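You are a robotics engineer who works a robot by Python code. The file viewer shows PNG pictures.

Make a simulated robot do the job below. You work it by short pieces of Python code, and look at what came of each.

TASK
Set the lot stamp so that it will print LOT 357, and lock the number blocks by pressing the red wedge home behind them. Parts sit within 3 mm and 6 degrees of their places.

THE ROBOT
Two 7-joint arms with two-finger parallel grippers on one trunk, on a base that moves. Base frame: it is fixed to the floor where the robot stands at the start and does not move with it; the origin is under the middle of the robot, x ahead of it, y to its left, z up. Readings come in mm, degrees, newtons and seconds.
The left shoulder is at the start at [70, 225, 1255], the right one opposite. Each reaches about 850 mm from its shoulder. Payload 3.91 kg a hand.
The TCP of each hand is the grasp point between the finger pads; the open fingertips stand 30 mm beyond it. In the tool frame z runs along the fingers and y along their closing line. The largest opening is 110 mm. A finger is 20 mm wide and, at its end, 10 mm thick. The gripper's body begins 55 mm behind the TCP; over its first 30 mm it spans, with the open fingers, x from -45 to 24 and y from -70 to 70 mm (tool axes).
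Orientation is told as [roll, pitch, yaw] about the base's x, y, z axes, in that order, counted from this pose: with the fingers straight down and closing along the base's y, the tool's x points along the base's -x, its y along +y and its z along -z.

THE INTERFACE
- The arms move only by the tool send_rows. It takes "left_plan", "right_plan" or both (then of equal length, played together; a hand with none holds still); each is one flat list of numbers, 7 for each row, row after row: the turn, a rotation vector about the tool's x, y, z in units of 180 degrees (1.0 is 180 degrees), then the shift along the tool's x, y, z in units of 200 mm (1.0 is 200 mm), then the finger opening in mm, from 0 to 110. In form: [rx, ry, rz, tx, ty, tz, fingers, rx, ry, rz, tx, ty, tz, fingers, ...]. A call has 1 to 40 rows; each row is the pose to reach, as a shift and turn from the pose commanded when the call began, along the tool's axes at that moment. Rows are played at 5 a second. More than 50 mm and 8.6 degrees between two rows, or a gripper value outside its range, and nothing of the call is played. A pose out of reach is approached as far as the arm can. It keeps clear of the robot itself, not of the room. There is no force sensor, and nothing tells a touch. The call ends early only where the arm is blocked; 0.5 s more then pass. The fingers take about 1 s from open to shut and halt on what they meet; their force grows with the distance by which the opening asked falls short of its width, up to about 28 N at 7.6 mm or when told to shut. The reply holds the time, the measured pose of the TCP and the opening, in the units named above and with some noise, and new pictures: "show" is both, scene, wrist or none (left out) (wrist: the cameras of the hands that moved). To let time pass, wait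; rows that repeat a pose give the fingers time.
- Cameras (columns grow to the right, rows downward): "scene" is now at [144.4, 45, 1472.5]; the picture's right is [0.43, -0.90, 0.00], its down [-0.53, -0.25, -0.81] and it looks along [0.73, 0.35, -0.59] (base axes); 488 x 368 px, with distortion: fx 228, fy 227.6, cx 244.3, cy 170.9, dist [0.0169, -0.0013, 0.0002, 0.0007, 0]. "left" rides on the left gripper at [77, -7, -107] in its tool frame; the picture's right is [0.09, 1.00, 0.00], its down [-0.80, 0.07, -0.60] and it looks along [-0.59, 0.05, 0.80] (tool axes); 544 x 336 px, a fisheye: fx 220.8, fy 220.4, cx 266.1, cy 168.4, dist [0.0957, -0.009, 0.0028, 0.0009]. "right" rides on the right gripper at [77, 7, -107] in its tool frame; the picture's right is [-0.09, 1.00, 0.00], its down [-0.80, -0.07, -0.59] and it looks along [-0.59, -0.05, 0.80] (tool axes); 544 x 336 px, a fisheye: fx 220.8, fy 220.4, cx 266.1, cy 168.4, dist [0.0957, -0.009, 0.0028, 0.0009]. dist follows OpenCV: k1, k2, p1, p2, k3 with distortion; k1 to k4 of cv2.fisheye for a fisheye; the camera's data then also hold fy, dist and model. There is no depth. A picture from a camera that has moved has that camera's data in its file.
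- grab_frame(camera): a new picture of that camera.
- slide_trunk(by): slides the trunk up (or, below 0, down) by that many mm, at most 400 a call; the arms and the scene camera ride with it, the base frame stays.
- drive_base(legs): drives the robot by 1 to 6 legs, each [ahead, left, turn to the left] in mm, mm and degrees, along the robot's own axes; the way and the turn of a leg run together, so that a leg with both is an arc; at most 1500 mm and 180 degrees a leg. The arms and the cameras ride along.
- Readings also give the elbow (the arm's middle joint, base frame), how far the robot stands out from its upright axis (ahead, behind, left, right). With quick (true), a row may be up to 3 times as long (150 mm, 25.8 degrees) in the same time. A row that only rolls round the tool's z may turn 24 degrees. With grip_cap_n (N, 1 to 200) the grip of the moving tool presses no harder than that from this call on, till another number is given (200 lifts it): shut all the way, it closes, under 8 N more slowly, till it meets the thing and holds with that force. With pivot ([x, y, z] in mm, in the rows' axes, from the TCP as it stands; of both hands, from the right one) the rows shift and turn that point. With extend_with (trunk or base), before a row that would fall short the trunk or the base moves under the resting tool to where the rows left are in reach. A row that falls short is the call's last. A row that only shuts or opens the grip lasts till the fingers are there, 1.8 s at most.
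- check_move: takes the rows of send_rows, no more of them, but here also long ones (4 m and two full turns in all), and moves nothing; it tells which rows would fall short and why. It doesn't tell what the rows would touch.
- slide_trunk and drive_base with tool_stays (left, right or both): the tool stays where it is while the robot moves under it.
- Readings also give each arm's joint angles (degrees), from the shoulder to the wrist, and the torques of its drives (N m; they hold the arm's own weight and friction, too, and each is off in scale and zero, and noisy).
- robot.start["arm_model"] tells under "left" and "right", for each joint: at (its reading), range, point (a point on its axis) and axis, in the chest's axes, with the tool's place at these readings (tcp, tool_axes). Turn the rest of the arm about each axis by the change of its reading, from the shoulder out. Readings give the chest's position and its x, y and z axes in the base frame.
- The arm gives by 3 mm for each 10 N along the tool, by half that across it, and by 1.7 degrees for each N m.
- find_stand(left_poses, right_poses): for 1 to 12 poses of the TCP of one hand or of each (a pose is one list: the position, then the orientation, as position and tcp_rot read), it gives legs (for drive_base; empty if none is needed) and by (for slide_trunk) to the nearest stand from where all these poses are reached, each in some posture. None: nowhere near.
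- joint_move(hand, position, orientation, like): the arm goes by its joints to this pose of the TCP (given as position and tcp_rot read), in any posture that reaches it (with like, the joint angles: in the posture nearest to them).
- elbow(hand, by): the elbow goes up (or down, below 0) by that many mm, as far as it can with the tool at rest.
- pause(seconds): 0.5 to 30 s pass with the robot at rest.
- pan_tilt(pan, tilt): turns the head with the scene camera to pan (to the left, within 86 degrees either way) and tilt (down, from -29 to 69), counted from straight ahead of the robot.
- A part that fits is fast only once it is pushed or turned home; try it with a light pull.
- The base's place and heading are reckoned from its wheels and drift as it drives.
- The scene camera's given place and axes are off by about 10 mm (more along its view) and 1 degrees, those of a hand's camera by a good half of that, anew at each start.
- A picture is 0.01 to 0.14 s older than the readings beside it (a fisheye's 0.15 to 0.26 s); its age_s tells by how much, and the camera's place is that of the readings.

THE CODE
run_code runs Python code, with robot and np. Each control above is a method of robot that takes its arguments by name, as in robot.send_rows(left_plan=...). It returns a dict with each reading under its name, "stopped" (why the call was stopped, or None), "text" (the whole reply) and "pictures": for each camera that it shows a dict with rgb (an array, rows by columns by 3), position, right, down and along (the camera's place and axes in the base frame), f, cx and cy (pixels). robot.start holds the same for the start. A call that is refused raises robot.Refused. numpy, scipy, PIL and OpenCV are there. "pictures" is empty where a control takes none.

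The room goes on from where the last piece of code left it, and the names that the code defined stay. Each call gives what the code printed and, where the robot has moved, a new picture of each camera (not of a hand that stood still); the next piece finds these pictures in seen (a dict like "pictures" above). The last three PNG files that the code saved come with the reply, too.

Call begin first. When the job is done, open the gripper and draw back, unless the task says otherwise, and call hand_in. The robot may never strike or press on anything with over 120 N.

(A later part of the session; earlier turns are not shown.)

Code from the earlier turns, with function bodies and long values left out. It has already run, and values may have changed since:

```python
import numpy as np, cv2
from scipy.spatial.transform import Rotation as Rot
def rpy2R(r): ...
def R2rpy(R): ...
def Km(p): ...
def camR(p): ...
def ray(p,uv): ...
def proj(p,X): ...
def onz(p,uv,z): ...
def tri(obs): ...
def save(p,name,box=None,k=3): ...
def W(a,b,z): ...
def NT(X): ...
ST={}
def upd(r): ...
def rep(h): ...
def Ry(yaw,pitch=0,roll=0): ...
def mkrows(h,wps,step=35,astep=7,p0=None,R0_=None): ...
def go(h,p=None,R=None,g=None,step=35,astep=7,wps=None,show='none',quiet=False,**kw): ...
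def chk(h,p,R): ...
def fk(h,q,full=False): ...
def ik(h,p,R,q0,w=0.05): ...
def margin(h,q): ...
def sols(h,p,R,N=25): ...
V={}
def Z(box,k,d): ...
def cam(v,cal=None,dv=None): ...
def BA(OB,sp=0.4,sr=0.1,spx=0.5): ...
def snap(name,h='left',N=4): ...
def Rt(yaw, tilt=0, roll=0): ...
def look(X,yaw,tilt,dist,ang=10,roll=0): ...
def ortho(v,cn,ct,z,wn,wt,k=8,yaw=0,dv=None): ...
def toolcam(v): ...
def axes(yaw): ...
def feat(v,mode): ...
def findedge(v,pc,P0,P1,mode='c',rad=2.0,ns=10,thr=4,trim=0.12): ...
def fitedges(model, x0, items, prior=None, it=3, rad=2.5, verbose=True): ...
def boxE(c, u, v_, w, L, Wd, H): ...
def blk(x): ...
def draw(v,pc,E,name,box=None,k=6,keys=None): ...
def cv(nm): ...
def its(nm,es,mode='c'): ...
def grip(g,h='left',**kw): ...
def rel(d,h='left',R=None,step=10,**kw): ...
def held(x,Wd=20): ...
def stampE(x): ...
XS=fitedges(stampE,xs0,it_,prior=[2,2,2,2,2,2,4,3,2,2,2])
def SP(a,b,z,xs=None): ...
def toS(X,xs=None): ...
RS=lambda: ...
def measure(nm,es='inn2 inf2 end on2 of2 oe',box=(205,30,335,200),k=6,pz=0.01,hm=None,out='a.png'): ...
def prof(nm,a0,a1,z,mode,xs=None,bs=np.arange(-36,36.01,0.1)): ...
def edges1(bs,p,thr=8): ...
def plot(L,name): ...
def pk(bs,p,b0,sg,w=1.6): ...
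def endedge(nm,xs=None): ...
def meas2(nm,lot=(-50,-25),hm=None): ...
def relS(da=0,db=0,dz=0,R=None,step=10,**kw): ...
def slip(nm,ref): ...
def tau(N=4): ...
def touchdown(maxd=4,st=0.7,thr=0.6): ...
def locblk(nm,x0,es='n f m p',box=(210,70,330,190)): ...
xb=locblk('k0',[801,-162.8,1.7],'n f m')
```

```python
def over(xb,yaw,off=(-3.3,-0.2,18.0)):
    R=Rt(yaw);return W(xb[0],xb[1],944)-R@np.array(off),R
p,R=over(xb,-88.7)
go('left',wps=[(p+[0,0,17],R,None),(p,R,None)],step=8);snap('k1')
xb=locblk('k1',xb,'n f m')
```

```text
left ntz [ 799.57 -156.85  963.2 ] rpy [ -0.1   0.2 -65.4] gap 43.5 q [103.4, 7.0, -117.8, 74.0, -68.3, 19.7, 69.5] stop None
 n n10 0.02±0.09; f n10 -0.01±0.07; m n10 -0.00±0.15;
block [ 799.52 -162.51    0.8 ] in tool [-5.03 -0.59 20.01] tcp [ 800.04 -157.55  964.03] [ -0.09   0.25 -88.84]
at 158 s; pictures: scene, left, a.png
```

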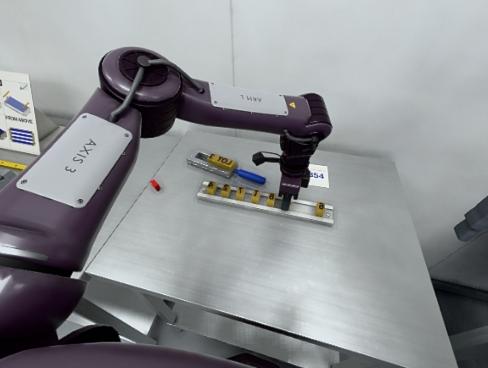

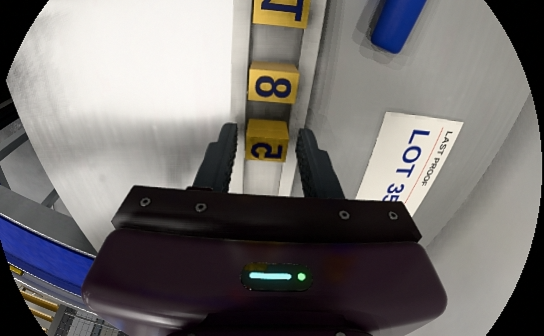

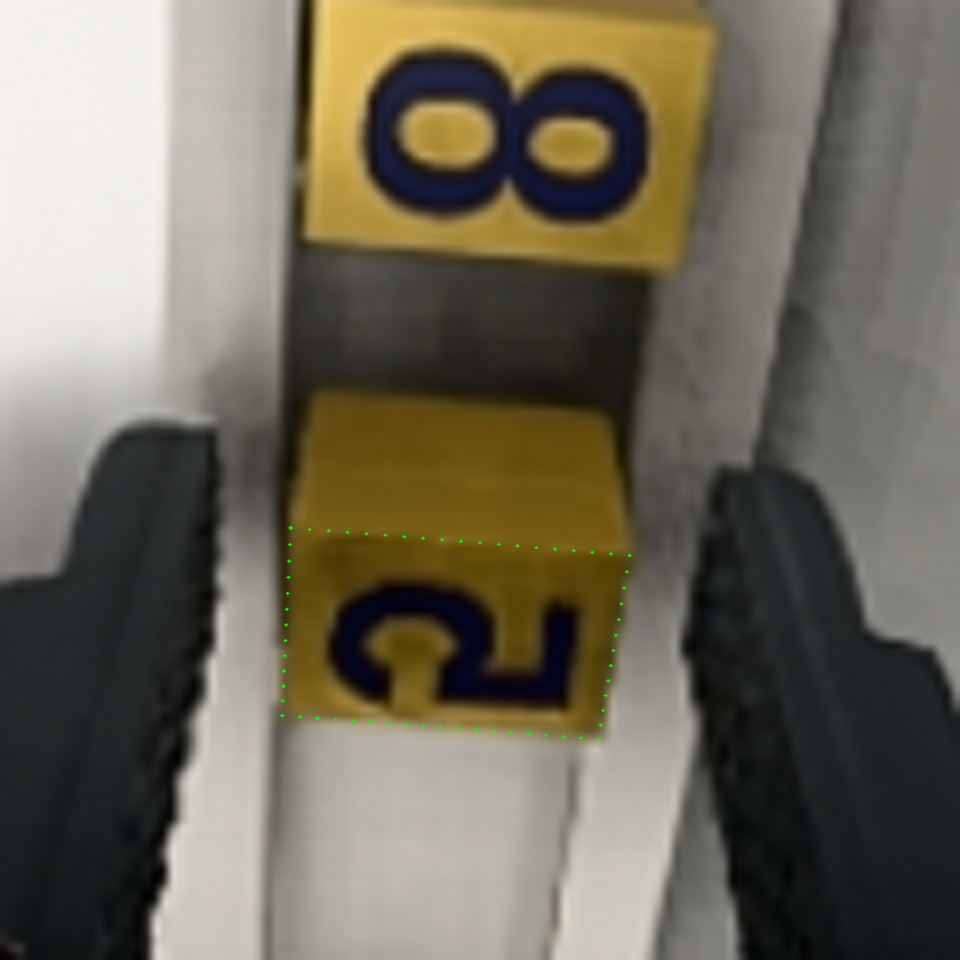

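```python
p,R=over(xb,-88.9)
go('left',p,R,step=2);snap('k2');xb=locblk('k2',xb,'n f m')
v=V['k2'];e=v['tR'].T@(W(xb[0],xb[1],944)-v['tp'])-[-3.3,-0.2,18]
assert abs(e[1])<0.8 and abs(e[0])<1.5 and abs(e[2])<1.5,e
grip(0,grip_cap_n=22);snap('k3');print(NT(ST['left']['p']))
rel([0,0,20],step=5);rel([0,0,35],step=15)
go('left',W(730,-40,1016),RS());snap('h1')
def inhand(nm,x0):
    tc=toolcam(V[nm])
    x=fitedges(held,x0,[(V[nm],tc,e,m) for e,m in [('m','y'),('bp','y'),('np','y'),('fp','y'),('n','y'),('f','y'),('p','c')]],prior=[2,1,.5,1,1,2,.3,.5]);print(x)
    draw(V[nm],tc,held(x),'a.png',(230,100,310,180),k=10,keys='n f m p bp np fp'.split());return x
xh5=inhand('h1',[-3.3,-.2,V['k3']['tp'][2]-943.5,0,0,0,29.8,28.7])
```

```text
left ntz [ 799.77 -160.42  960.4 ] rpy [ -0.1  -0.3 -65.5] gap 43.5 q [103.1, 7.0, -117.6, 74.1, -67.9, 19.4, 69.7] stop None
 n n10 -0.07±0.10; f n10 0.06±0.08; m n10 -0.00±0.10;
block [ 799.67 -162.68    0.92] in tool [-2.29 -0.33 17.25] tcp [ 799.98 -160.29  961.24] [ -0.09  -0.29 -88.91]
gap 29.7 None
[ 800.4  -159.97  960.86]
left ntz [ 800.04 -161.3   980.4 ] rpy [  0.3   0.  -65.5] gap 29.5 q [105.2, 7.3, -117.3, 75.2, -68.8, 20.4, 70.2] stop None
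left ntz [ 799.53 -160.21 1015.8 ] rpy [  0.3   0.  -65.4] gap 29.5 q [108.6, 8.0, -115.3, 76.0, -72.1, 22.8, 69.6] stop None
left ntz [ 732.15  -38.43 1016.4 ] rpy [ -0.   -0.3 -77.9] gap 29.5 q [116.3, 33.6, -119.6, 105.2, -70.2, 17.2, 58.5] stop None
 m n10 0.09±0.19; bp n10 0.01±0.10; np n10 -0.10±0.13; fp n10 0.07±0.20; n n10 0.09±0.13; f n10 -0.04±0.14; p n10 -0.06±0.22;
[-3.1  -0.25 17.68 -0.17  0.03 -0.24 29.78 28.79]
at 169 s; pictures: scene, left, a.png
```

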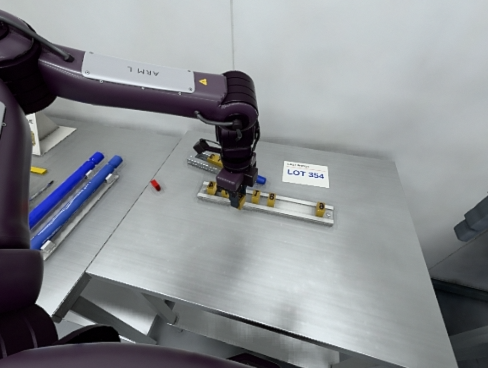

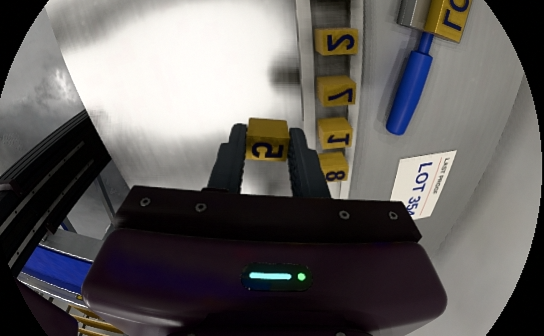

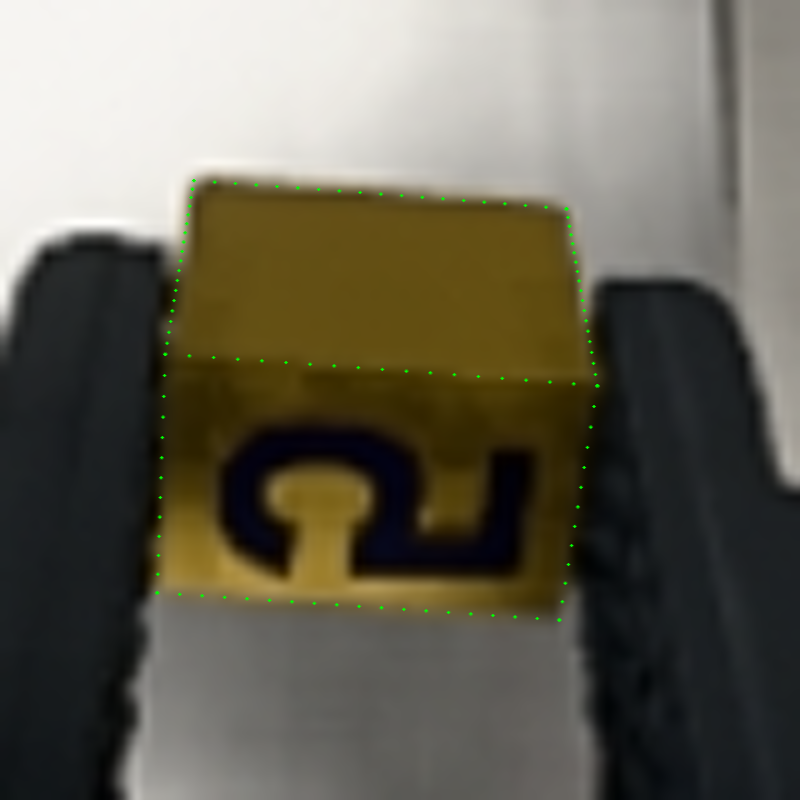

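```python
HM=held(xh5)
go('left',wps=[(SP(40,0.4,1016),RS(),None),(SP(40,0.4,990),RS(),None)],step=30);snap('l0');o=meas2('l0',lot=(-30,-8))
mid=lambda o:(o['bp'][1]+o['bm'][1])/2
relS(27-o['bm'][0],-mid(o),932-o['bm'][2],R=RS(),step=4);snap('l1');o=meas2('l1',lot=(-25,-4))
save(V['l1'],'a.png',(215,60,325,200),7)
```

```text
left ntz [920.4 139.  990. ] rpy [ -0.1   0.  -77.8] gap 29.5 q [102.0, 17.7, -140.4, 37.9, -67.1, 43.0, 13.6] stop None
seams [-14.9  180.92  15.7   67.2 ] lot [-15.25  34.09  15.3   32.34] centres 0.40 0.03 dyaw -0.20 end 75.20
{'bp': [44.32, -0.69, 942.91], 'bm': [24.32, -0.61, 942.86], 'p': [44.25, -0.72, 971.7], 'm': [24.25, -0.63, 971.65]} tcp [ 37.28  -0.17 989.36] rpy [-0.12  0.11 -0.2 ]
seams [-14.1  148.1   16.5  132.59] lot [-14.55  35.06  16.2   31.85] centres 1.20 0.83 dyaw -0.21 end 75.60
{'bp': [47.84, -0.51, 931.54], 'bm': [27.84, -0.24, 931.67], 'p': [48.02, -0.65, 960.34], 'm': [28.02, -0.39, 960.46]} tcp [ 41.6    0.7  978.06] rpy [ 0.11 -0.38  0.32]
at 178 s; pictures: scene, left, a.png
```

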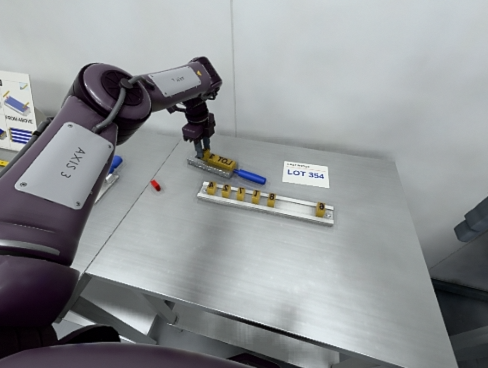

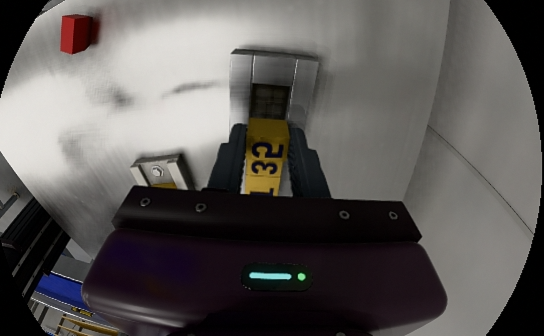

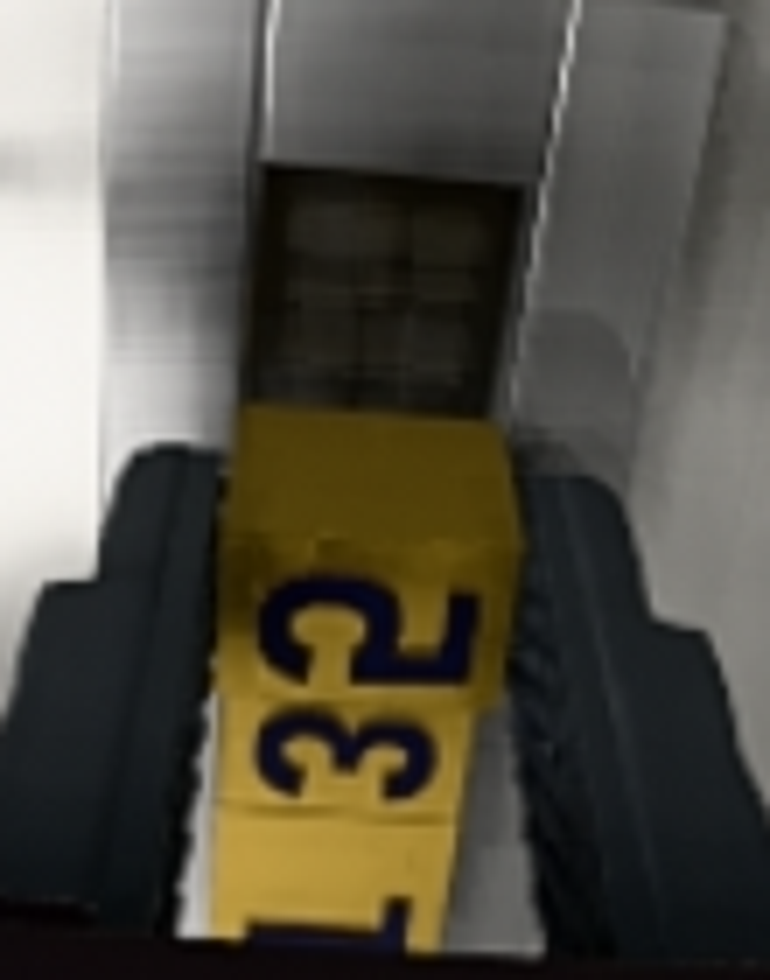

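```python
def trim(o,dz,gain=0.9,da=0,pitch=0):
    dy=np.degrees((o['bp'][1]-o['bm'][1])/(o['bp'][0]-o['bm'][0]))*0.7
    R=Rot.from_euler('z',dy,degrees=True).as_matrix()@ST['left']['R']@Rot.from_euler('y',pitch,degrees=True).as_matrix()
    relS(da,-mid(o)*gain,dz,R=R,step=1.5)
trim(o,-1.0,pitch=0.2);snap('l2');o=meas2('l2',lot=(-25,-4));print(tau(2))
trim(o,-1.0);snap('l3');o=meas2('l3',lot=(-25,-4));print(tau(2))
```

```text
seams [-14.05 142.98  16.6   94.34] lot [-14.4   33.01  16.2   29.37] centres 1.28 0.90 dyaw -0.21 end 76.00
{'bp': [48.21, 0.6, 930.77], 'bm': [28.21, 0.57, 930.65], 'p': [48.04, 0.42, 959.56], 'm': [28.04, 0.39, 959.44]} tcp [ 41.8    1.72 977.2 ] rpy [ 0.19  0.32 -0.54]
[19.08 -0.6   3.89 -3.69  0.04 -0.01 -0.04]
seams [-14.3  114.52  16.15 127.85] lot [-14.9   29.18  15.85  28.45] centres 0.93 0.48 dyaw -0.26 end 75.50
{'bp': [48.15, -0.82, 930.09], 'bm': [28.15, -0.84, 929.97], 'p': [47.98, -1.01, 958.89], 'm': [27.98, -1.02, 958.77]} tcp [ 41.24  -0.09 976.52] rpy [ 0.2   0.31 -0.55]
[19.02 -0.8   3.9  -3.63  0.04 -0.02 -0.04]
at 185 s; pictures: scene
```

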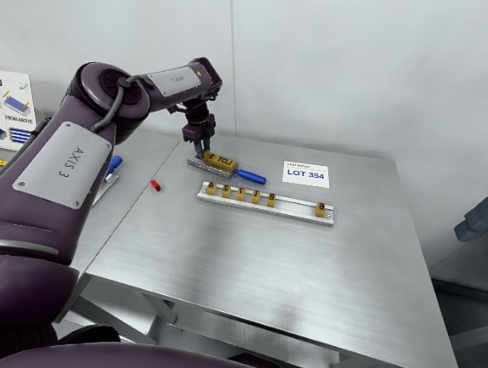

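```python
for i in range(5):
    relS(0,-mid(o)*0.5,-0.15);snap('l4',N=3);o=meas2('l4',lot=(-25,-4))
    if abs(mid(o))<0.18:break
print(tau(2))
```

```text
seams [-14.85  80.27  15.95 106.56] lot [-15.15  29.04  15.65  29.28] centres 0.55 0.25 dyaw -0.17 end 74.80
{'bp': [47.8, 0.1, 930.27], 'bm': [27.8, 0.06, 930.15], 'p': [47.63, -0.09, 959.06], 'm': [27.63, -0.13, 958.94]} tcp [ 40.19   0.5  976.7 ] rpy [ 0.21  0.32 -0.51]
[19.12 -0.74  3.92 -3.58  0.01 -0.03 -0.03]
at 188 s; pictures: scene
```

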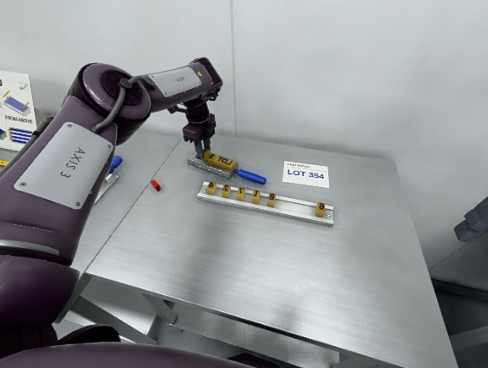

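```python
def lower(ds,lot,thr=1.0,nm='m0'):
    t0=tau(2)
    for d in ds:
        relS(0,0,-d,step=1.5);snap(nm,N=2);o=meas2(nm,lot=lot);t1=tau(2);print('  dtau',t1-t0)
        if t0[0]-t1[0]>thr: print('CONTACT');return o,False
    return o,True
o,ok=lower([2.5,2,3],(-18,-3));slip('m0','l4')
save(V['m0'],'a.png',(215,60,325,200),7)
```

```text
seams [-13.7  134.6   17.   120.72] lot [-14.05  39.88  16.6   35.98] centres 1.65 1.28 dyaw -0.22 end 75.20
{'bp': [48.27, 0.42, 927.0], 'bm': [28.27, 0.39, 926.87], 'p': [48.09, 0.21, 955.79], 'm': [28.09, 0.18, 955.67]} tcp [ 41.05   1.86 973.43] rpy [ 0.25  0.33 -0.55]
  dtau [-0.05  0.1  -0.08  0.12  0.    0.   -0.02]
seams [-13.65 118.95  17.05 141.34] lot [-13.95  37.22  16.75  34.49] centres 1.70 1.40 dyaw -0.18 end 76.00
{'bp': [47.85, 0.36, 925.51], 'bm': [27.85, 0.32, 925.39], 'p': [47.68, 0.18, 954.31], 'm': [27.68, 0.14, 954.19]} tcp [ 41.44   1.93 971.94] rpy [ 0.18  0.31 -0.54]
  dtau [-0.02  0.02 -0.1   0.04  0.01  0.   -0.01]
seams [-14.4   97.38  16.4  145.95] lot [-14.5   26.55  16.1   26.51] centres 1.00 0.80 dyaw -0.12 end 74.70
{'bp': [48.7, 0.42, 922.27], 'bm': [28.7, 0.35, 922.16], 'p': [48.53, 0.29, 951.07], 'm': [28.53, 0.22, 950.95]} tcp [ 41.     1.41 968.7 ] rpy [ 0.08  0.3  -0.55]
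  dtau [ 0.55 -0.4  -0.02 -0.12  0.34 -0.1  -0.02]
slip px 0.0 0.0 1.0
at 197 s; pictures: scene, left, a.png
```

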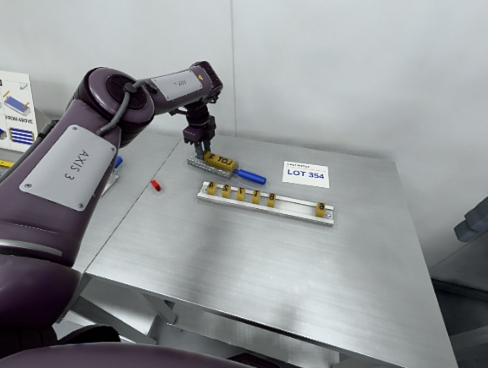

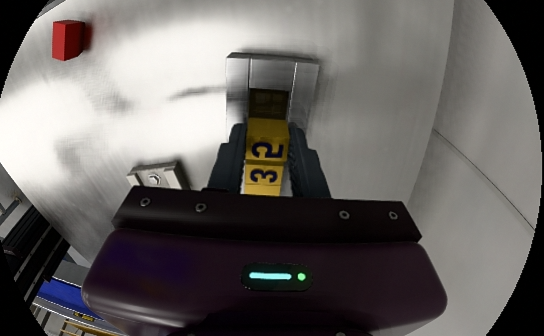

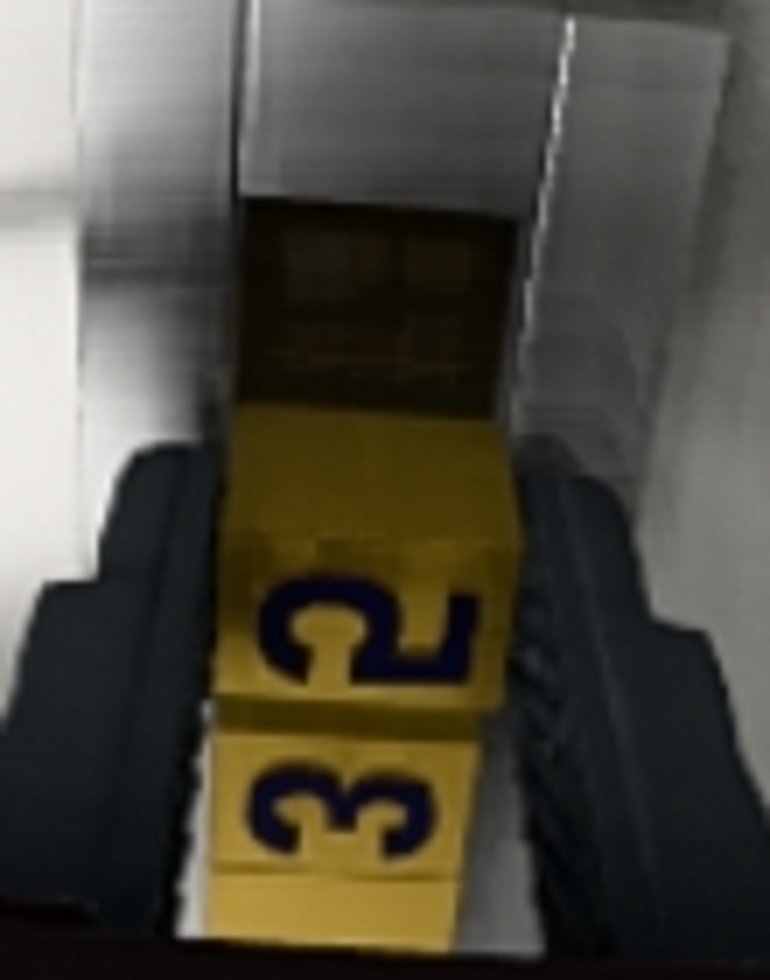

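```python
relS(0,-0.5,-5.3,step=1.5);snap('m1',N=3);o=meas2('m1',lot=(2,18));print(tau(2))
relS(22.5-o['bm'][0],-mid(o)*0.5,0,step=1.5);snap('m2',N=3);o=meas2('m2',lot=(-10,15));print(tau(2));slip('m2','l4')
save(V['m2'],'a.png',(225,100,315,200),8)
```

```text
seams [-14.95 147.05  15.55 131.04] lot [-14.85  37.61  15.1   35.09] centres 0.30 0.13 dyaw -0.13 end 76.00
{'bp': [48.34, -0.09, 916.49], 'bm': [28.34, -0.15, 916.37], 'p': [48.16, -0.32, 945.29], 'm': [28.16, -0.38, 945.16]} tcp [ 41.93   0.03 962.92] rpy [ 0.29  0.32 -0.54]
[19.15 -0.4   3.71 -3.38 -0.01 -0.01 -0.04]
seams [-14.   161.    16.6  155.02] lot [-14.1   40.52  16.1   36.17] centres 1.30 1.00 dyaw -0.20 end 75.60
{'bp': [42.49, -0.14, 916.14], 'bm': [22.49, -0.18, 916.01], 'p': [42.3, -0.36, 944.93], 'm': [22.31, -0.4, 944.8]} tcp [ 35.66   0.92 962.57] rpy [ 0.27  0.34 -0.57]
[18.83 -0.33  3.93 -3.35 -0.12 -0.01 -0.04]
slip px 0.0 0.0 1.0
at 205 s; pictures: scene, left, a.png
```

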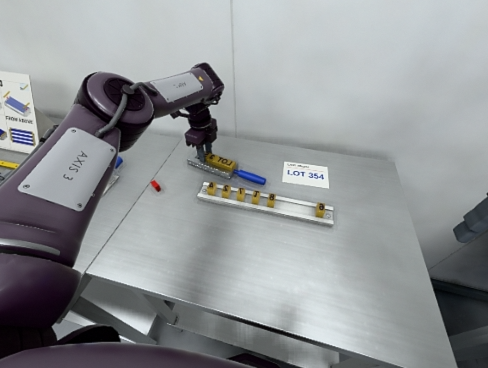

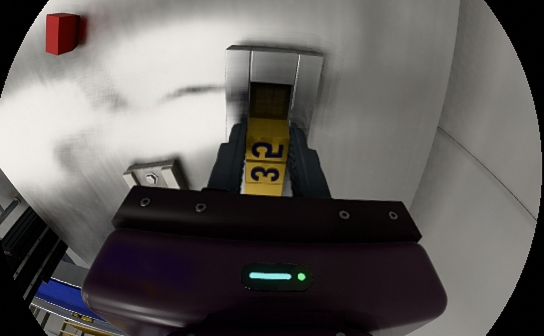

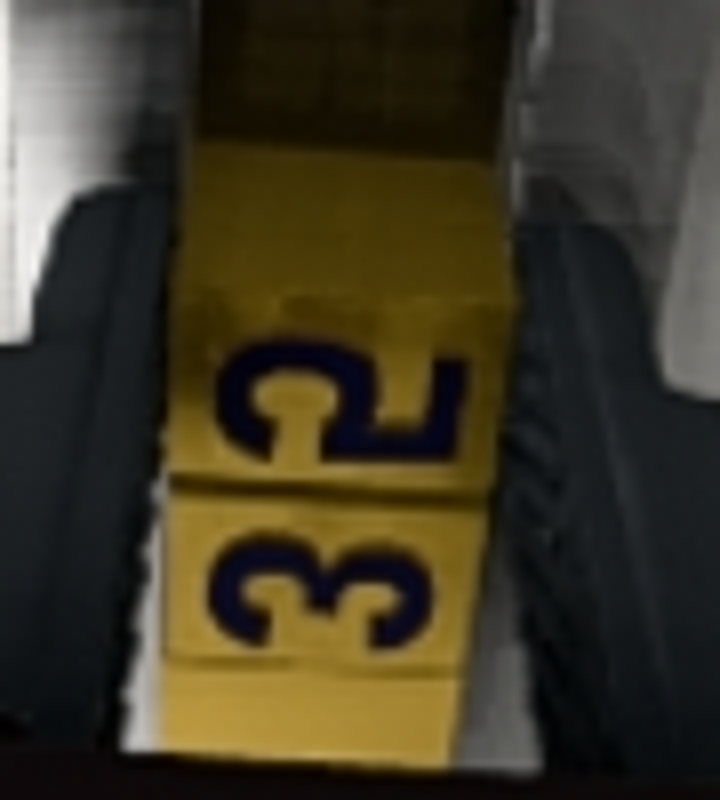

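```python
relS(-2.4,0,0,step=1);snap('m3',N=3);o=meas2('m3',lot=(-10,15));print(tau(2))
print(touchdown(2.8,0.6,0.5));snap('m4',N=3);o=meas2('m4',lot=(-10,15));slip('m4','l4')
save(V['m4'],'a.png',(225,100,315,200),8)
```

```text
seams [-14.35 146.81  16.3  158.45] lot [-14.4   40.98  15.85  36.06] centres 0.98 0.73 dyaw -0.17 end 75.40
{'bp': [40.05, -0.21, 917.02], 'bm': [20.05, -0.25, 916.89], 'p': [39.86, -0.41, 945.81], 'm': [19.86, -0.45, 945.68]} tcp [ 33.02   0.58 963.45] rpy [ 0.23  0.34 -0.5 ]
[18.87 -0.28  4.   -3.14 -0.21 -0.01 -0.04]
0.6 [919.86 134.98 961.  ] [-0.06  0.52 -0.04  0.08 -0.05  0.06  0.01]
1.2 [919.86 134.98 961.  ] [-0.12 -0.04  0.09  0.03 -0.05  0.01  0.  ]
1.8 [921.72 132.98 962.1 ] [ 0.12 -0.71  0.21 -0.06  0.21  0.03  0.01]
2.4 [921.72 132.98 962.1 ] [-0.19  0.59 -0.05  0.11  0.04 -0.01  0.01]
3.0 [921.63 133.02 962.  ] [-1.74  0.21 -0.47  0.66 -0.17  0.06  0.01]
True
seams [-13.85 166.42  16.75 169.09] lot [-13.9   41.94  16.3   36.95] centres 1.45 1.20 dyaw -0.17 end 75.00
{'bp': [39.52, -0.23, 915.27], 'bm': [19.52, -0.26, 915.17], 'p': [39.37, -0.46, 944.07], 'm': [19.37, -0.48, 943.97]} tcp [ 32.16   1.   961.71] rpy [ 0.28  0.25 -0.48]
slip px 0.0 0.0 1.0
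at 217 s; pictures: scene, a.png
```

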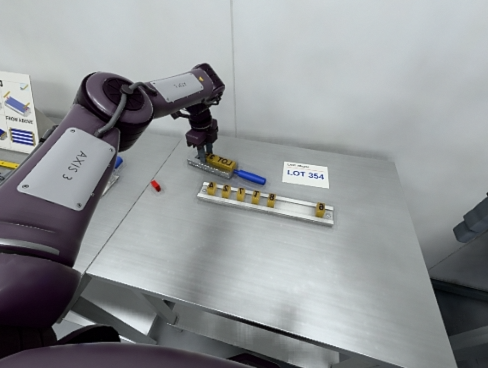

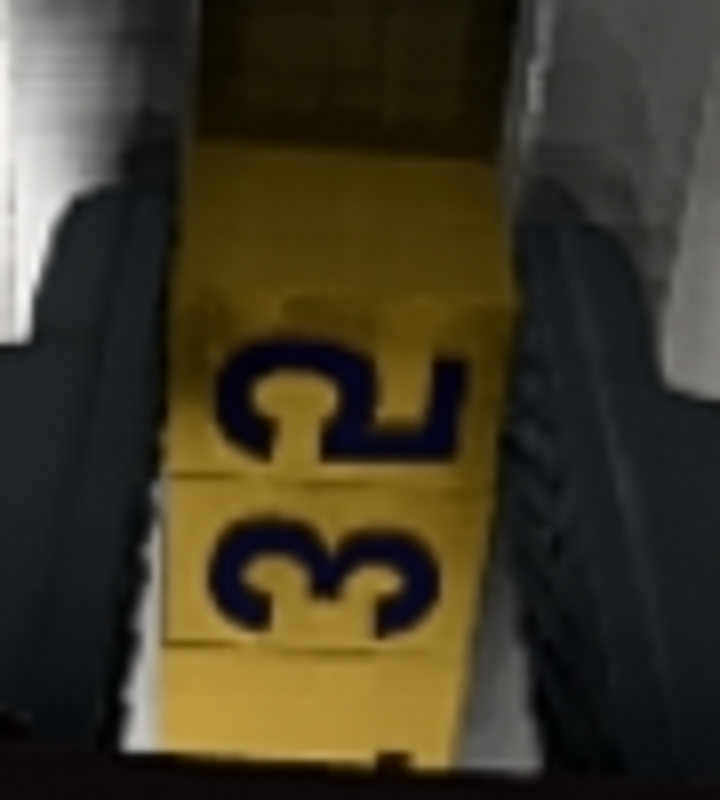

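```python
relS(0,0,0.5);grip(43)
relS(0,0,20,step=7);go('left',SP(45,0,1000),RS());snap('j2',N=3)
draw(V['j2'],cv('j2'),stampE(XS),'b.png',(215,30,335,200),k=6,keys=['end','oe','lp','of','on']);
go('left',wps=[(W(830,20,1008),Rt(-92),44),(W(797,-22,1005),Rt(-88.8),None),(W(797,-22,983),Rt(-88.8),None)],step=25);snap('k4')
xb=locblk('k4',[797,-25,1.2],'n f m')
```

```text
gap 42.7 None
left ntz [924.05 143.41 998.8 ] rpy [ -0.2  -0.1 -77.8] gap 42.7 q [100.1, 15.9, -139.9, 31.4, -70.9, 44.7, 8.5] stop None
left ntz [795.61 -21.98 982.3 ] rpy [  0.2  -0.1 -65. ] gap 43.7 q [106.0, 30.1, -116.2, 87.5, -72.1, 14.3, 58.8] stop None
 n n10 0.06±0.10; f n10 -0.06±0.07; m n10 0.00±0.14;
block [797.88 -25.72   1.  ] in tool [-2.82  2.01 38.42] tcp [795.69 -22.86 982.41] [  0.14  -0.16 -88.41]
at 227 s; pictures: scene, left, b.png, a.png
```

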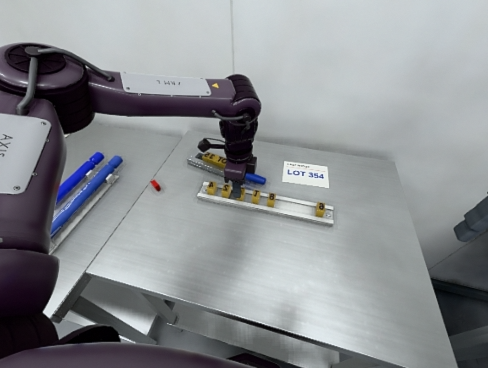

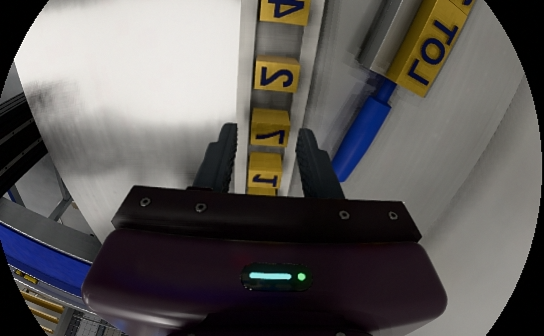

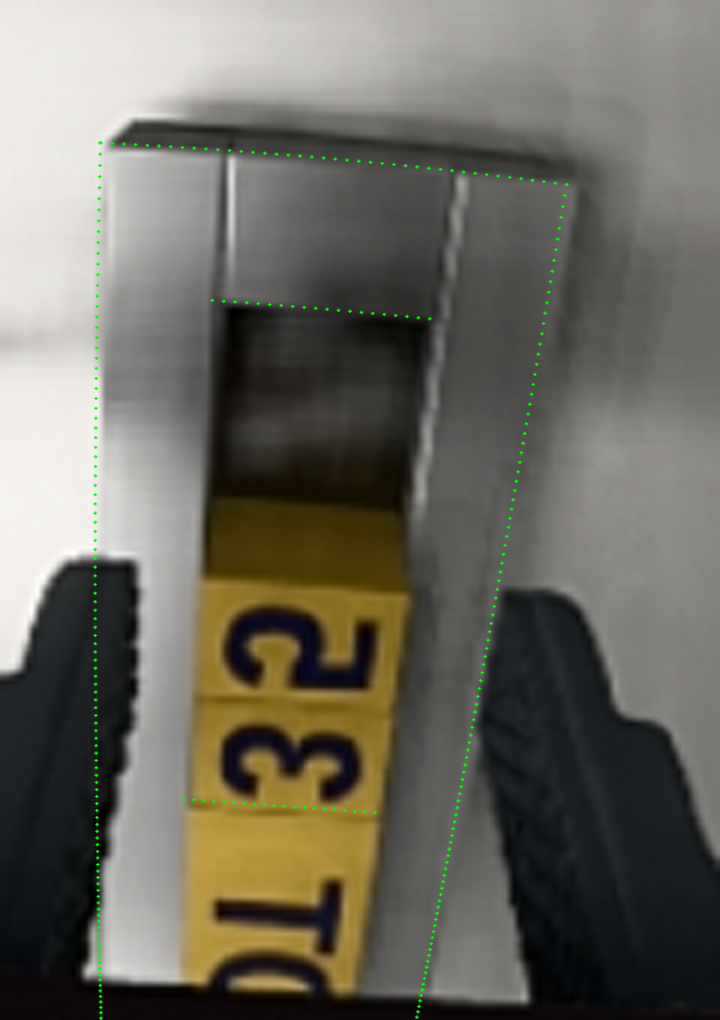

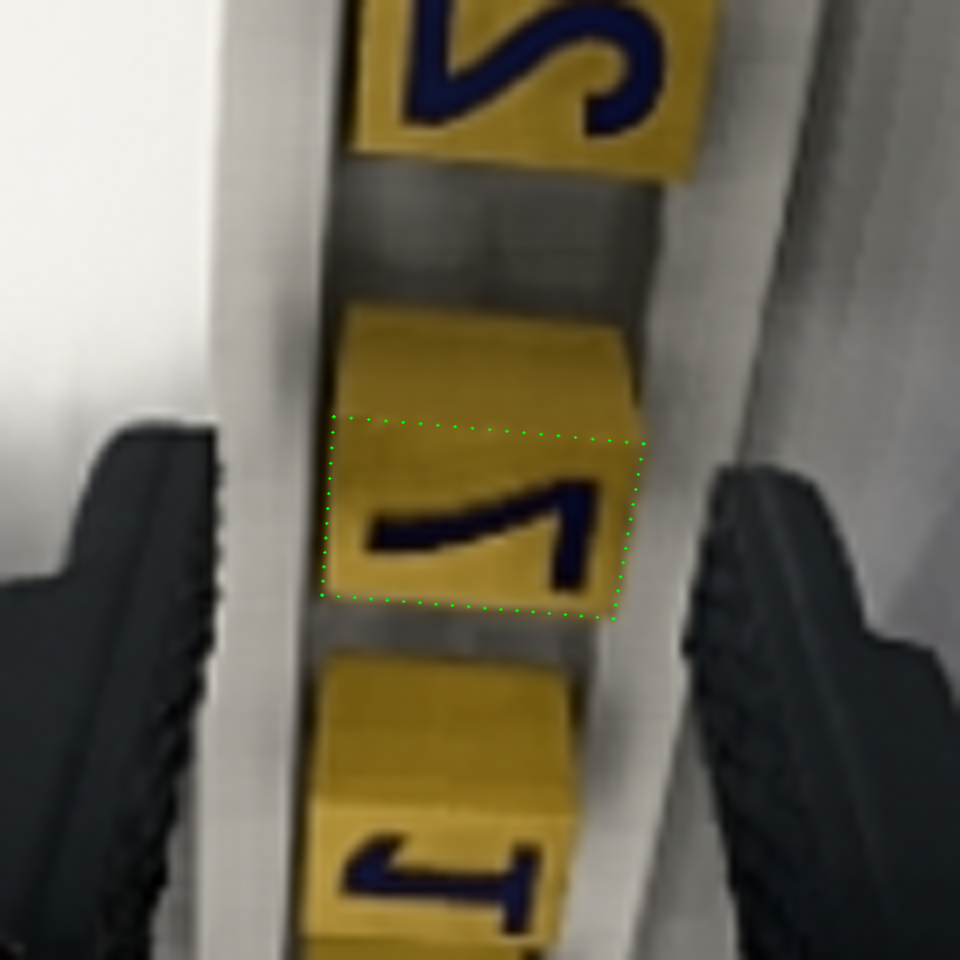

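```python
p,R=over(xb,-88.8)
go('left',wps=[(p+[0,0,17],R,None),(p+[0,0,1],R,None)],step=8);snap('k5',N=3);xb=locblk('k5',xb,'n f m')
for i in range(4):
    v=V['k5'];e=v['tR'].T@(W(xb[0],xb[1],944)-v['tp'])-[-3.3,-0.2,18]
    if abs(e[1])<0.5 and abs(e[0])<1.0 and abs(e[2])<1.0:break
    rel(v['tR']@e*0.6,step=2,quiet=True);snap('k5',N=3);xb=locblk('k5',xb,'n f m')
else: raise Exception('not centred')
grip(0,grip_cap_n=22);snap('k6',N=3);print(NT(ST['left']['p']))
rel([0,0,20],step=5);rel([0,0,35],step=15)
go('left',W(730,-20,1016),RS());snap('h2')
xh7=inhand('h2',[-3.3,-.2,V['k6']['tp'][2]-943.5,0,0,0,29.8,28.7])
```

```text
left ntz [797.79 -20.96 963.8 ] rpy [  0.   -0.2 -65.5] gap 43.7 q [103.9, 29.5, -116.9, 86.0, -70.5, 13.2, 57.8] stop None
 n n10 -0.05±0.05; f n10 0.05±0.05; m n10 0.00±0.13;
block [797.9  -25.28   0.7 ] in tool [-3.19 -0.64 18.67] tcp [798.5  -22.03 962.67] [ -0.07  -0.16 -88.93]
gap 29.2 None
[798.75 -21.39 963.58]
left ntz [797.45 -20.49 984.5 ] rpy [ -0.2  -0.1 -65.5] gap 29.2 q [106.9, 29.6, -117.1, 86.9, -72.1, 15.6, 58.1] stop None
left ntz [ 797.18  -22.88 1018.2 ] rpy [ -0.2   0.  -65.6] gap 29.2 q [112.7, 28.6, -119.6, 88.0, -72.4, 20.5, 59.1] stop None
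left ntz [ 729.39  -17.62 1016.7 ] rpy [ -0.1   0.2 -77.5] gap 29.2 q [115.3, 37.2, -118.3, 106.1, -72.7, 15.6, 56.1] stop None
 m n10 0.12±0.13; bp n10 0.01±0.14; np n10 -0.18±0.23; fp n10 0.14±0.23; n n10 0.13±0.11; f n10 -0.12±0.13; p n9 -0.08±0.23;
[-4.38 -0.2  20.42 -0.18  0.24 -0.11 29.94 28.78]
at 239 s; pictures: scene, left, a.png
```

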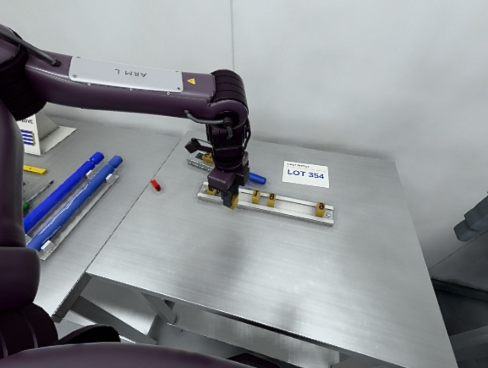

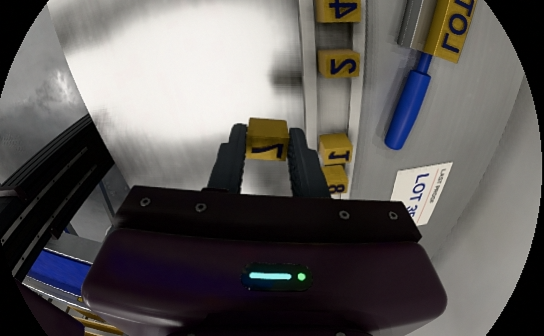

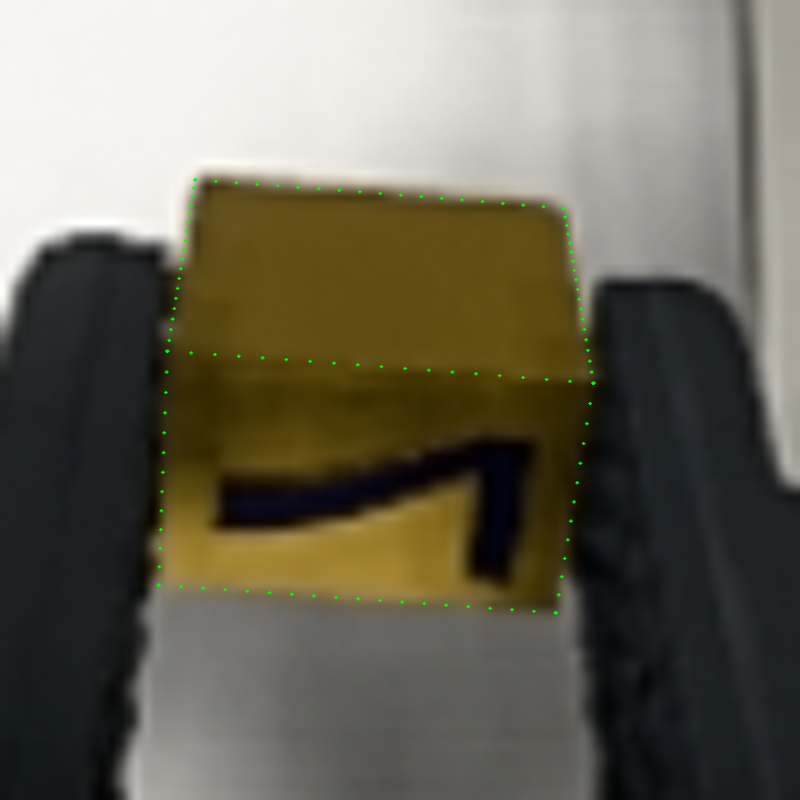

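```python
HM=held(xh7)
RS=lambda: Rt(XS[3]-90-0.3)
chk('left',SP(61,1,1005),RS())
go('left',wps=[(W(860,150,1016),RS(),None),(SP(61,1,1008),RS(),None),(SP(61,1,992),RS(),None)],step=25);snap('n0');o=meas2('n0',lot=(-20,5))
relS((47-o['bm'][0])*0.8,-mid(o)*0.7,933-o['bm'][2],step=3);snap('n1');o=meas2('n1',lot=(-5,15))
save(V['n1'],'a.png',(215,60,325,200),7)
```

```text
every row is in reach
left ntz [928.25 159.14 990.  ] rpy [  0.3  -0.2 -78.1] gap 29.2 q [98.5, 15.7, -142.9, 28.6, -68.1, 47.8, 8.1] stop None
seams [-14.35 122.57  15.8   78.81] lot [-14.7   31.04  15.7   30.31] centres 0.73 0.50 dyaw -0.14 end 75.40
{'bp': [64.5, 3.01, 941.95], 'bm': [44.5, 2.93, 941.93], 'p': [64.47, 2.77, 970.73], 'm': [44.47, 2.68, 970.71]} tcp [ 59.08   3.51 991.13] rpy [ 0.3  -0.18 -0.5 ]
seams [-14.8  165.02  15.95  69.77] lot [-14.8   37.78  15.45  33.92] centres 0.58 0.33 dyaw -0.18 end 74.90
{'bp': [66.16, 1.18, 932.97], 'bm': [46.16, 1.12, 932.96], 'p': [66.15, 0.94, 961.75], 'm': [46.15, 0.88, 961.74]} tcp [ 60.26   1.52 982.15] rpy [ 0.31 -0.21 -0.46]
at 248 s; pictures: scene, left, a.png
```

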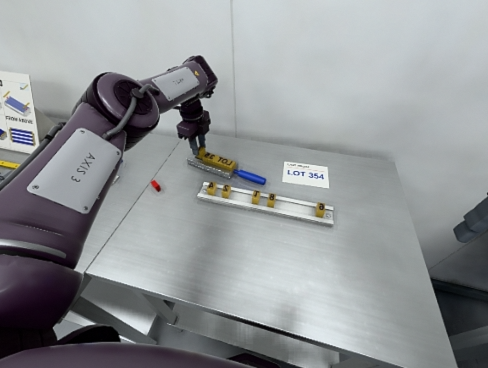

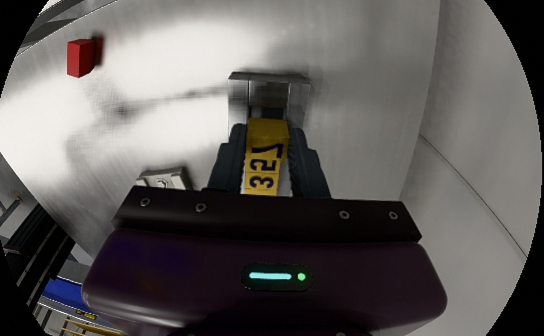

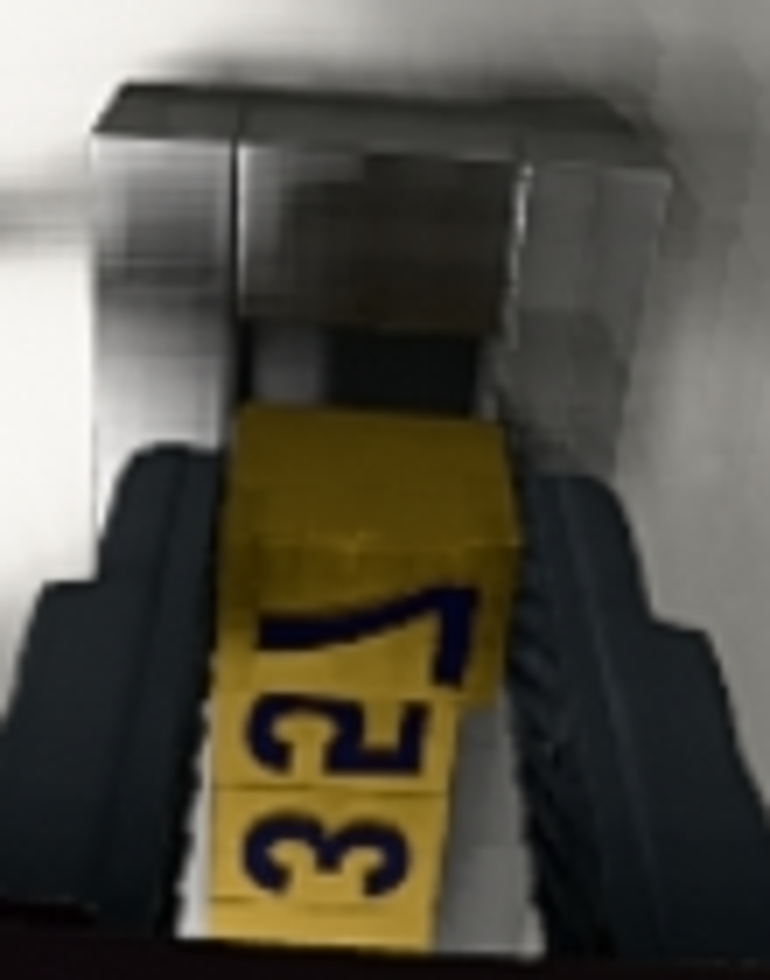

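```python
relS(0,-mid(o)*0.6,-2,step=1.5);snap('n2',N=3);o=meas2('n2',lot=(0,18))
for i in range(6):
    if abs(mid(o))<0.2:break
    relS(0,-mid(o)*0.5,-0.1);snap('n2',N=3);o=meas2('n2',lot=(0,18))
assert abs(mid(o))<0.2
o,ok=lower([2.5,2,2.5],(3,25));slip('m0','n2')
save(V['m0'],'a.png',(215,60,325,200),7)
```

```text
seams [-14.65 100.99  16.05  86.09] lot [-14.45  38.18  15.6   34.54] centres 0.70 0.58 dyaw -0.09 end 75.30
{'bp': [66.86, 0.37, 931.88], 'bm': [46.86, 0.31, 931.88], 'p': [66.85, 0.13, 960.66], 'm': [46.85, 0.06, 960.65]} tcp [ 61.38   0.87 981.06] rpy [ 0.31 -0.23 -0.39]
seams [-14.7   88.06  16.    80.87] lot [-14.5   34.95  15.5   31.66] centres 0.65 0.50 dyaw -0.11 end 75.30
{'bp': [66.85, 0.4, 931.85], 'bm': [46.85, 0.33, 931.84], 'p': [66.84, 0.16, 960.63], 'm': [46.84, 0.09, 960.62]} tcp [ 61.37   0.85 981.03] rpy [ 0.29 -0.23 -0.42]
seams [-14.65  94.01  16.05  76.56] lot [-14.5   36.33  15.5   32.67] centres 0.70 0.50 dyaw -0.15 end 75.40
{'bp': [66.75, 0.36, 931.85], 'bm': [46.75, 0.3, 931.84], 'p': [66.74, 0.12, 960.63], 'm': [46.74, 0.07, 960.62]} tcp [ 61.37   0.85 981.03] rpy [ 0.29 -0.23 -0.42]
seams [-14.4   50.86  16.35  88.47] lot [-14.15  35.3   15.9   33.93] centres 0.98 0.88 dyaw -0.07 end 75.90
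{'bp': [66.73, -0.37, 931.45], 'bm': [46.73, -0.46, 931.44], 'p': [66.72, -0.61, 960.23], 'm': [46.72, -0.69, 960.22]} tcp [ 61.84   0.42 980.63] rpy [ 0.28 -0.22 -0.43]
seams [-14.4   48.19  16.3   89.  ] lot [-14.2  34.6  15.9  33.8] centres 0.95 0.85 dyaw -0.07 end 75.90
{'bp': [66.73, -0.35, 931.45], 'bm': [46.73, -0.44, 931.44], 'p': [66.72, -0.59, 960.23], 'm': [46.72, -0.67, 960.22]} tcp [ 61.84   0.42 980.63] rpy [ 0.28 -0.22 -0.43]
seams [-14.9   74.05  16.05  85.36] lot [-14.55  35.94  15.7   34.19] centres 0.58 0.58 dyaw 0.00 end 75.50
{'bp': [66.87, 0.01, 931.38], 'bm': [46.87, -0.09, 931.38], 'p': [66.88, -0.23, 960.15], 'm': [46.88, -0.32, 960.16]} tcp [ 61.61   0.43 980.56] rpy [ 0.28 -0.25 -0.39]
seams [-14.75  94.28  16.    89.51] lot [-14.7   37.32  15.3   33.82] centres 0.63 0.30 dyaw -0.26 end 74.60
{'bp': [67.67, 0.2, 929.04], 'bm': [47.67, 0.17, 929.02], 'p': [67.66, -0.08, 957.81], 'm': [47.66, -0.12, 957.8]} tcp [ 61.47   0.5  978.21] rpy [ 0.38 -0.21 -0.48]
  dtau [-0.08 -0.05 -0.13 -0.06  0.01 -0.02 -0.01]
seams [-14.8   64.13  15.75  91.87] lot [-14.7   36.32  15.25  33.47] centres 0.48 0.28 dyaw -0.16 end 75.20
{'bp': [66.93, 0.2, 926.28], 'bm': [46.94, 0.14, 926.27], 'p': [66.92, -0.03, 955.06], 'm': [46.92, -0.09, 955.05]} tcp [ 61.34   0.48 975.46] rpy [ 0.27 -0.22 -0.46]
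  dtau [-0.01  0.11 -0.15  0.    0.    0.01 -0.02]
seams [-14.65 107.07  16.25 108.27] lot [-14.4   35.37  15.7   34.4 ] centres 0.80 0.65 dyaw -0.12 end 76.00
{'bp': [67.23, 0.42, 923.69], 'bm': [47.23, 0.33, 923.66], 'p': [67.2, 0.19, 952.46], 'm': [47.2, 0.11, 952.44]} tcp [ 62.41   1.03 972.86] rpy [ 0.27 -0.18 -0.48]
  dtau [-0.06  0.04 -0.17  0.    0.01 -0.01 -0.01]
slip px 0.0 -0.1 0.99
at 268 s; pictures: scene, left, a.png
```

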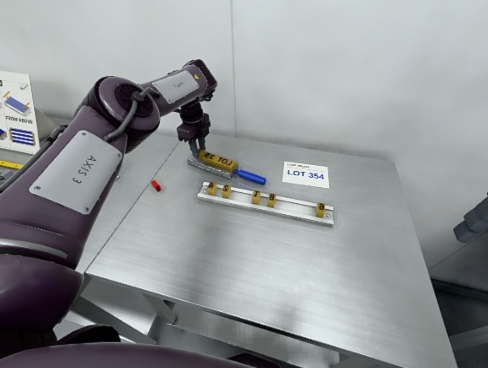

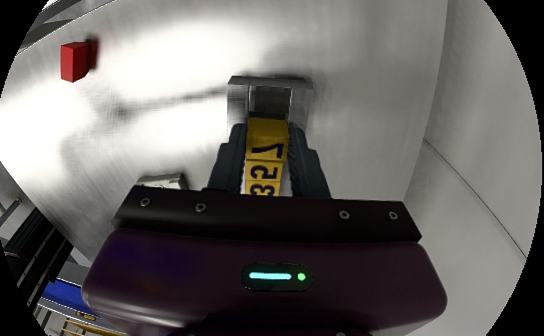

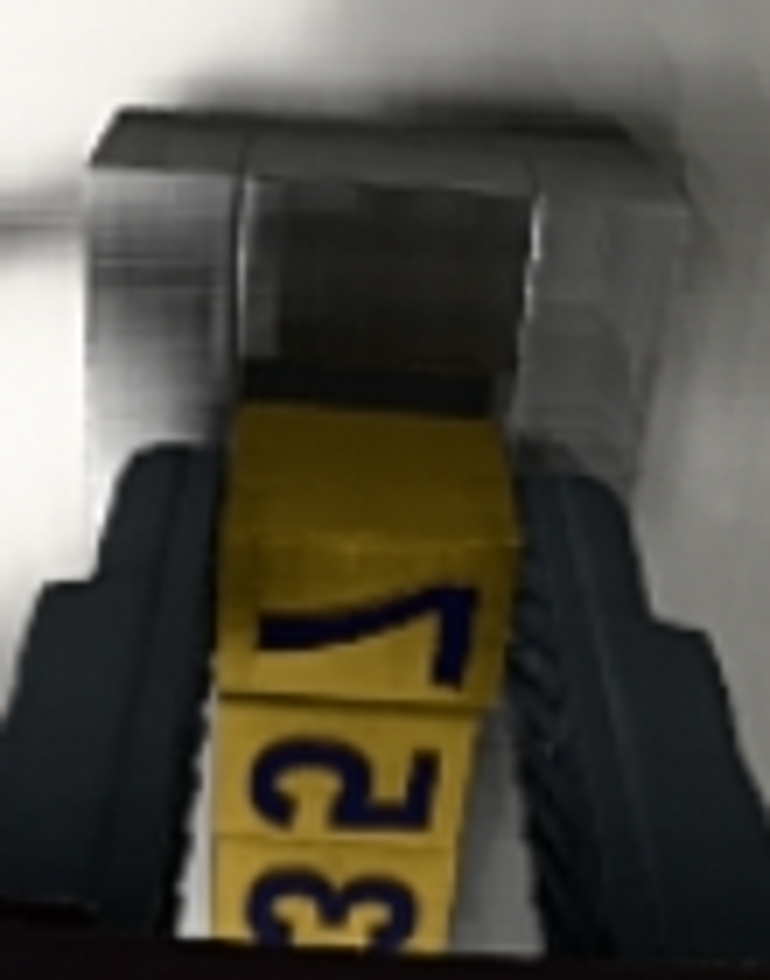

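```python
relS(0,-0.2,-6.7,step=1.5);snap('m1',N=3);o=meas2('m1',lot=(22,38));print(tau(2))
relS(42.3-o['bm'][0],-mid(o)*0.5,0,step=1.5);snap('m2',N=3);o=meas2('m2',lot=(15,35));print(tau(2));slip('m2','n2')
save(V['m2'],'a.png',(225,80,315,200),8)
```

```text
seams [-14.75  70.58  15.85  68.62] lot [-14.55  38.6   15.2   34.34] centres 0.55 0.33 dyaw -0.23 end 74.10
{'bp': [67.43, 0.22, 916.58], 'bm': [47.43, 0.17, 916.57], 'p': [67.41, -0.04, 945.36], 'm': [47.41, -0.09, 945.35]} tcp [ 60.73   0.48 965.76] rpy [ 0.34 -0.22 -0.49]
[19.06  0.2   2.41 -3.7  -0.21 -0.04 -0.04]
seams [-14.75  64.07  15.8   67.59] lot [-14.6   40.61  15.2   35.65] centres 0.53 0.30 dyaw -0.21 end 75.50
{'bp': [61.27, 0.0, 916.6], 'bm': [41.27, -0.06, 916.6], 'p': [61.27, -0.27, 945.38], 'm': [41.27, -0.33, 945.38]} tcp [ 56.     0.22 965.78] rpy [ 0.35 -0.24 -0.49]
[19.17 -0.28  3.02 -3.69  0.04 -0.03 -0.03]
slip px 0.0 -0.1 0.98
at 275 s; pictures: scene, left, a.png
```

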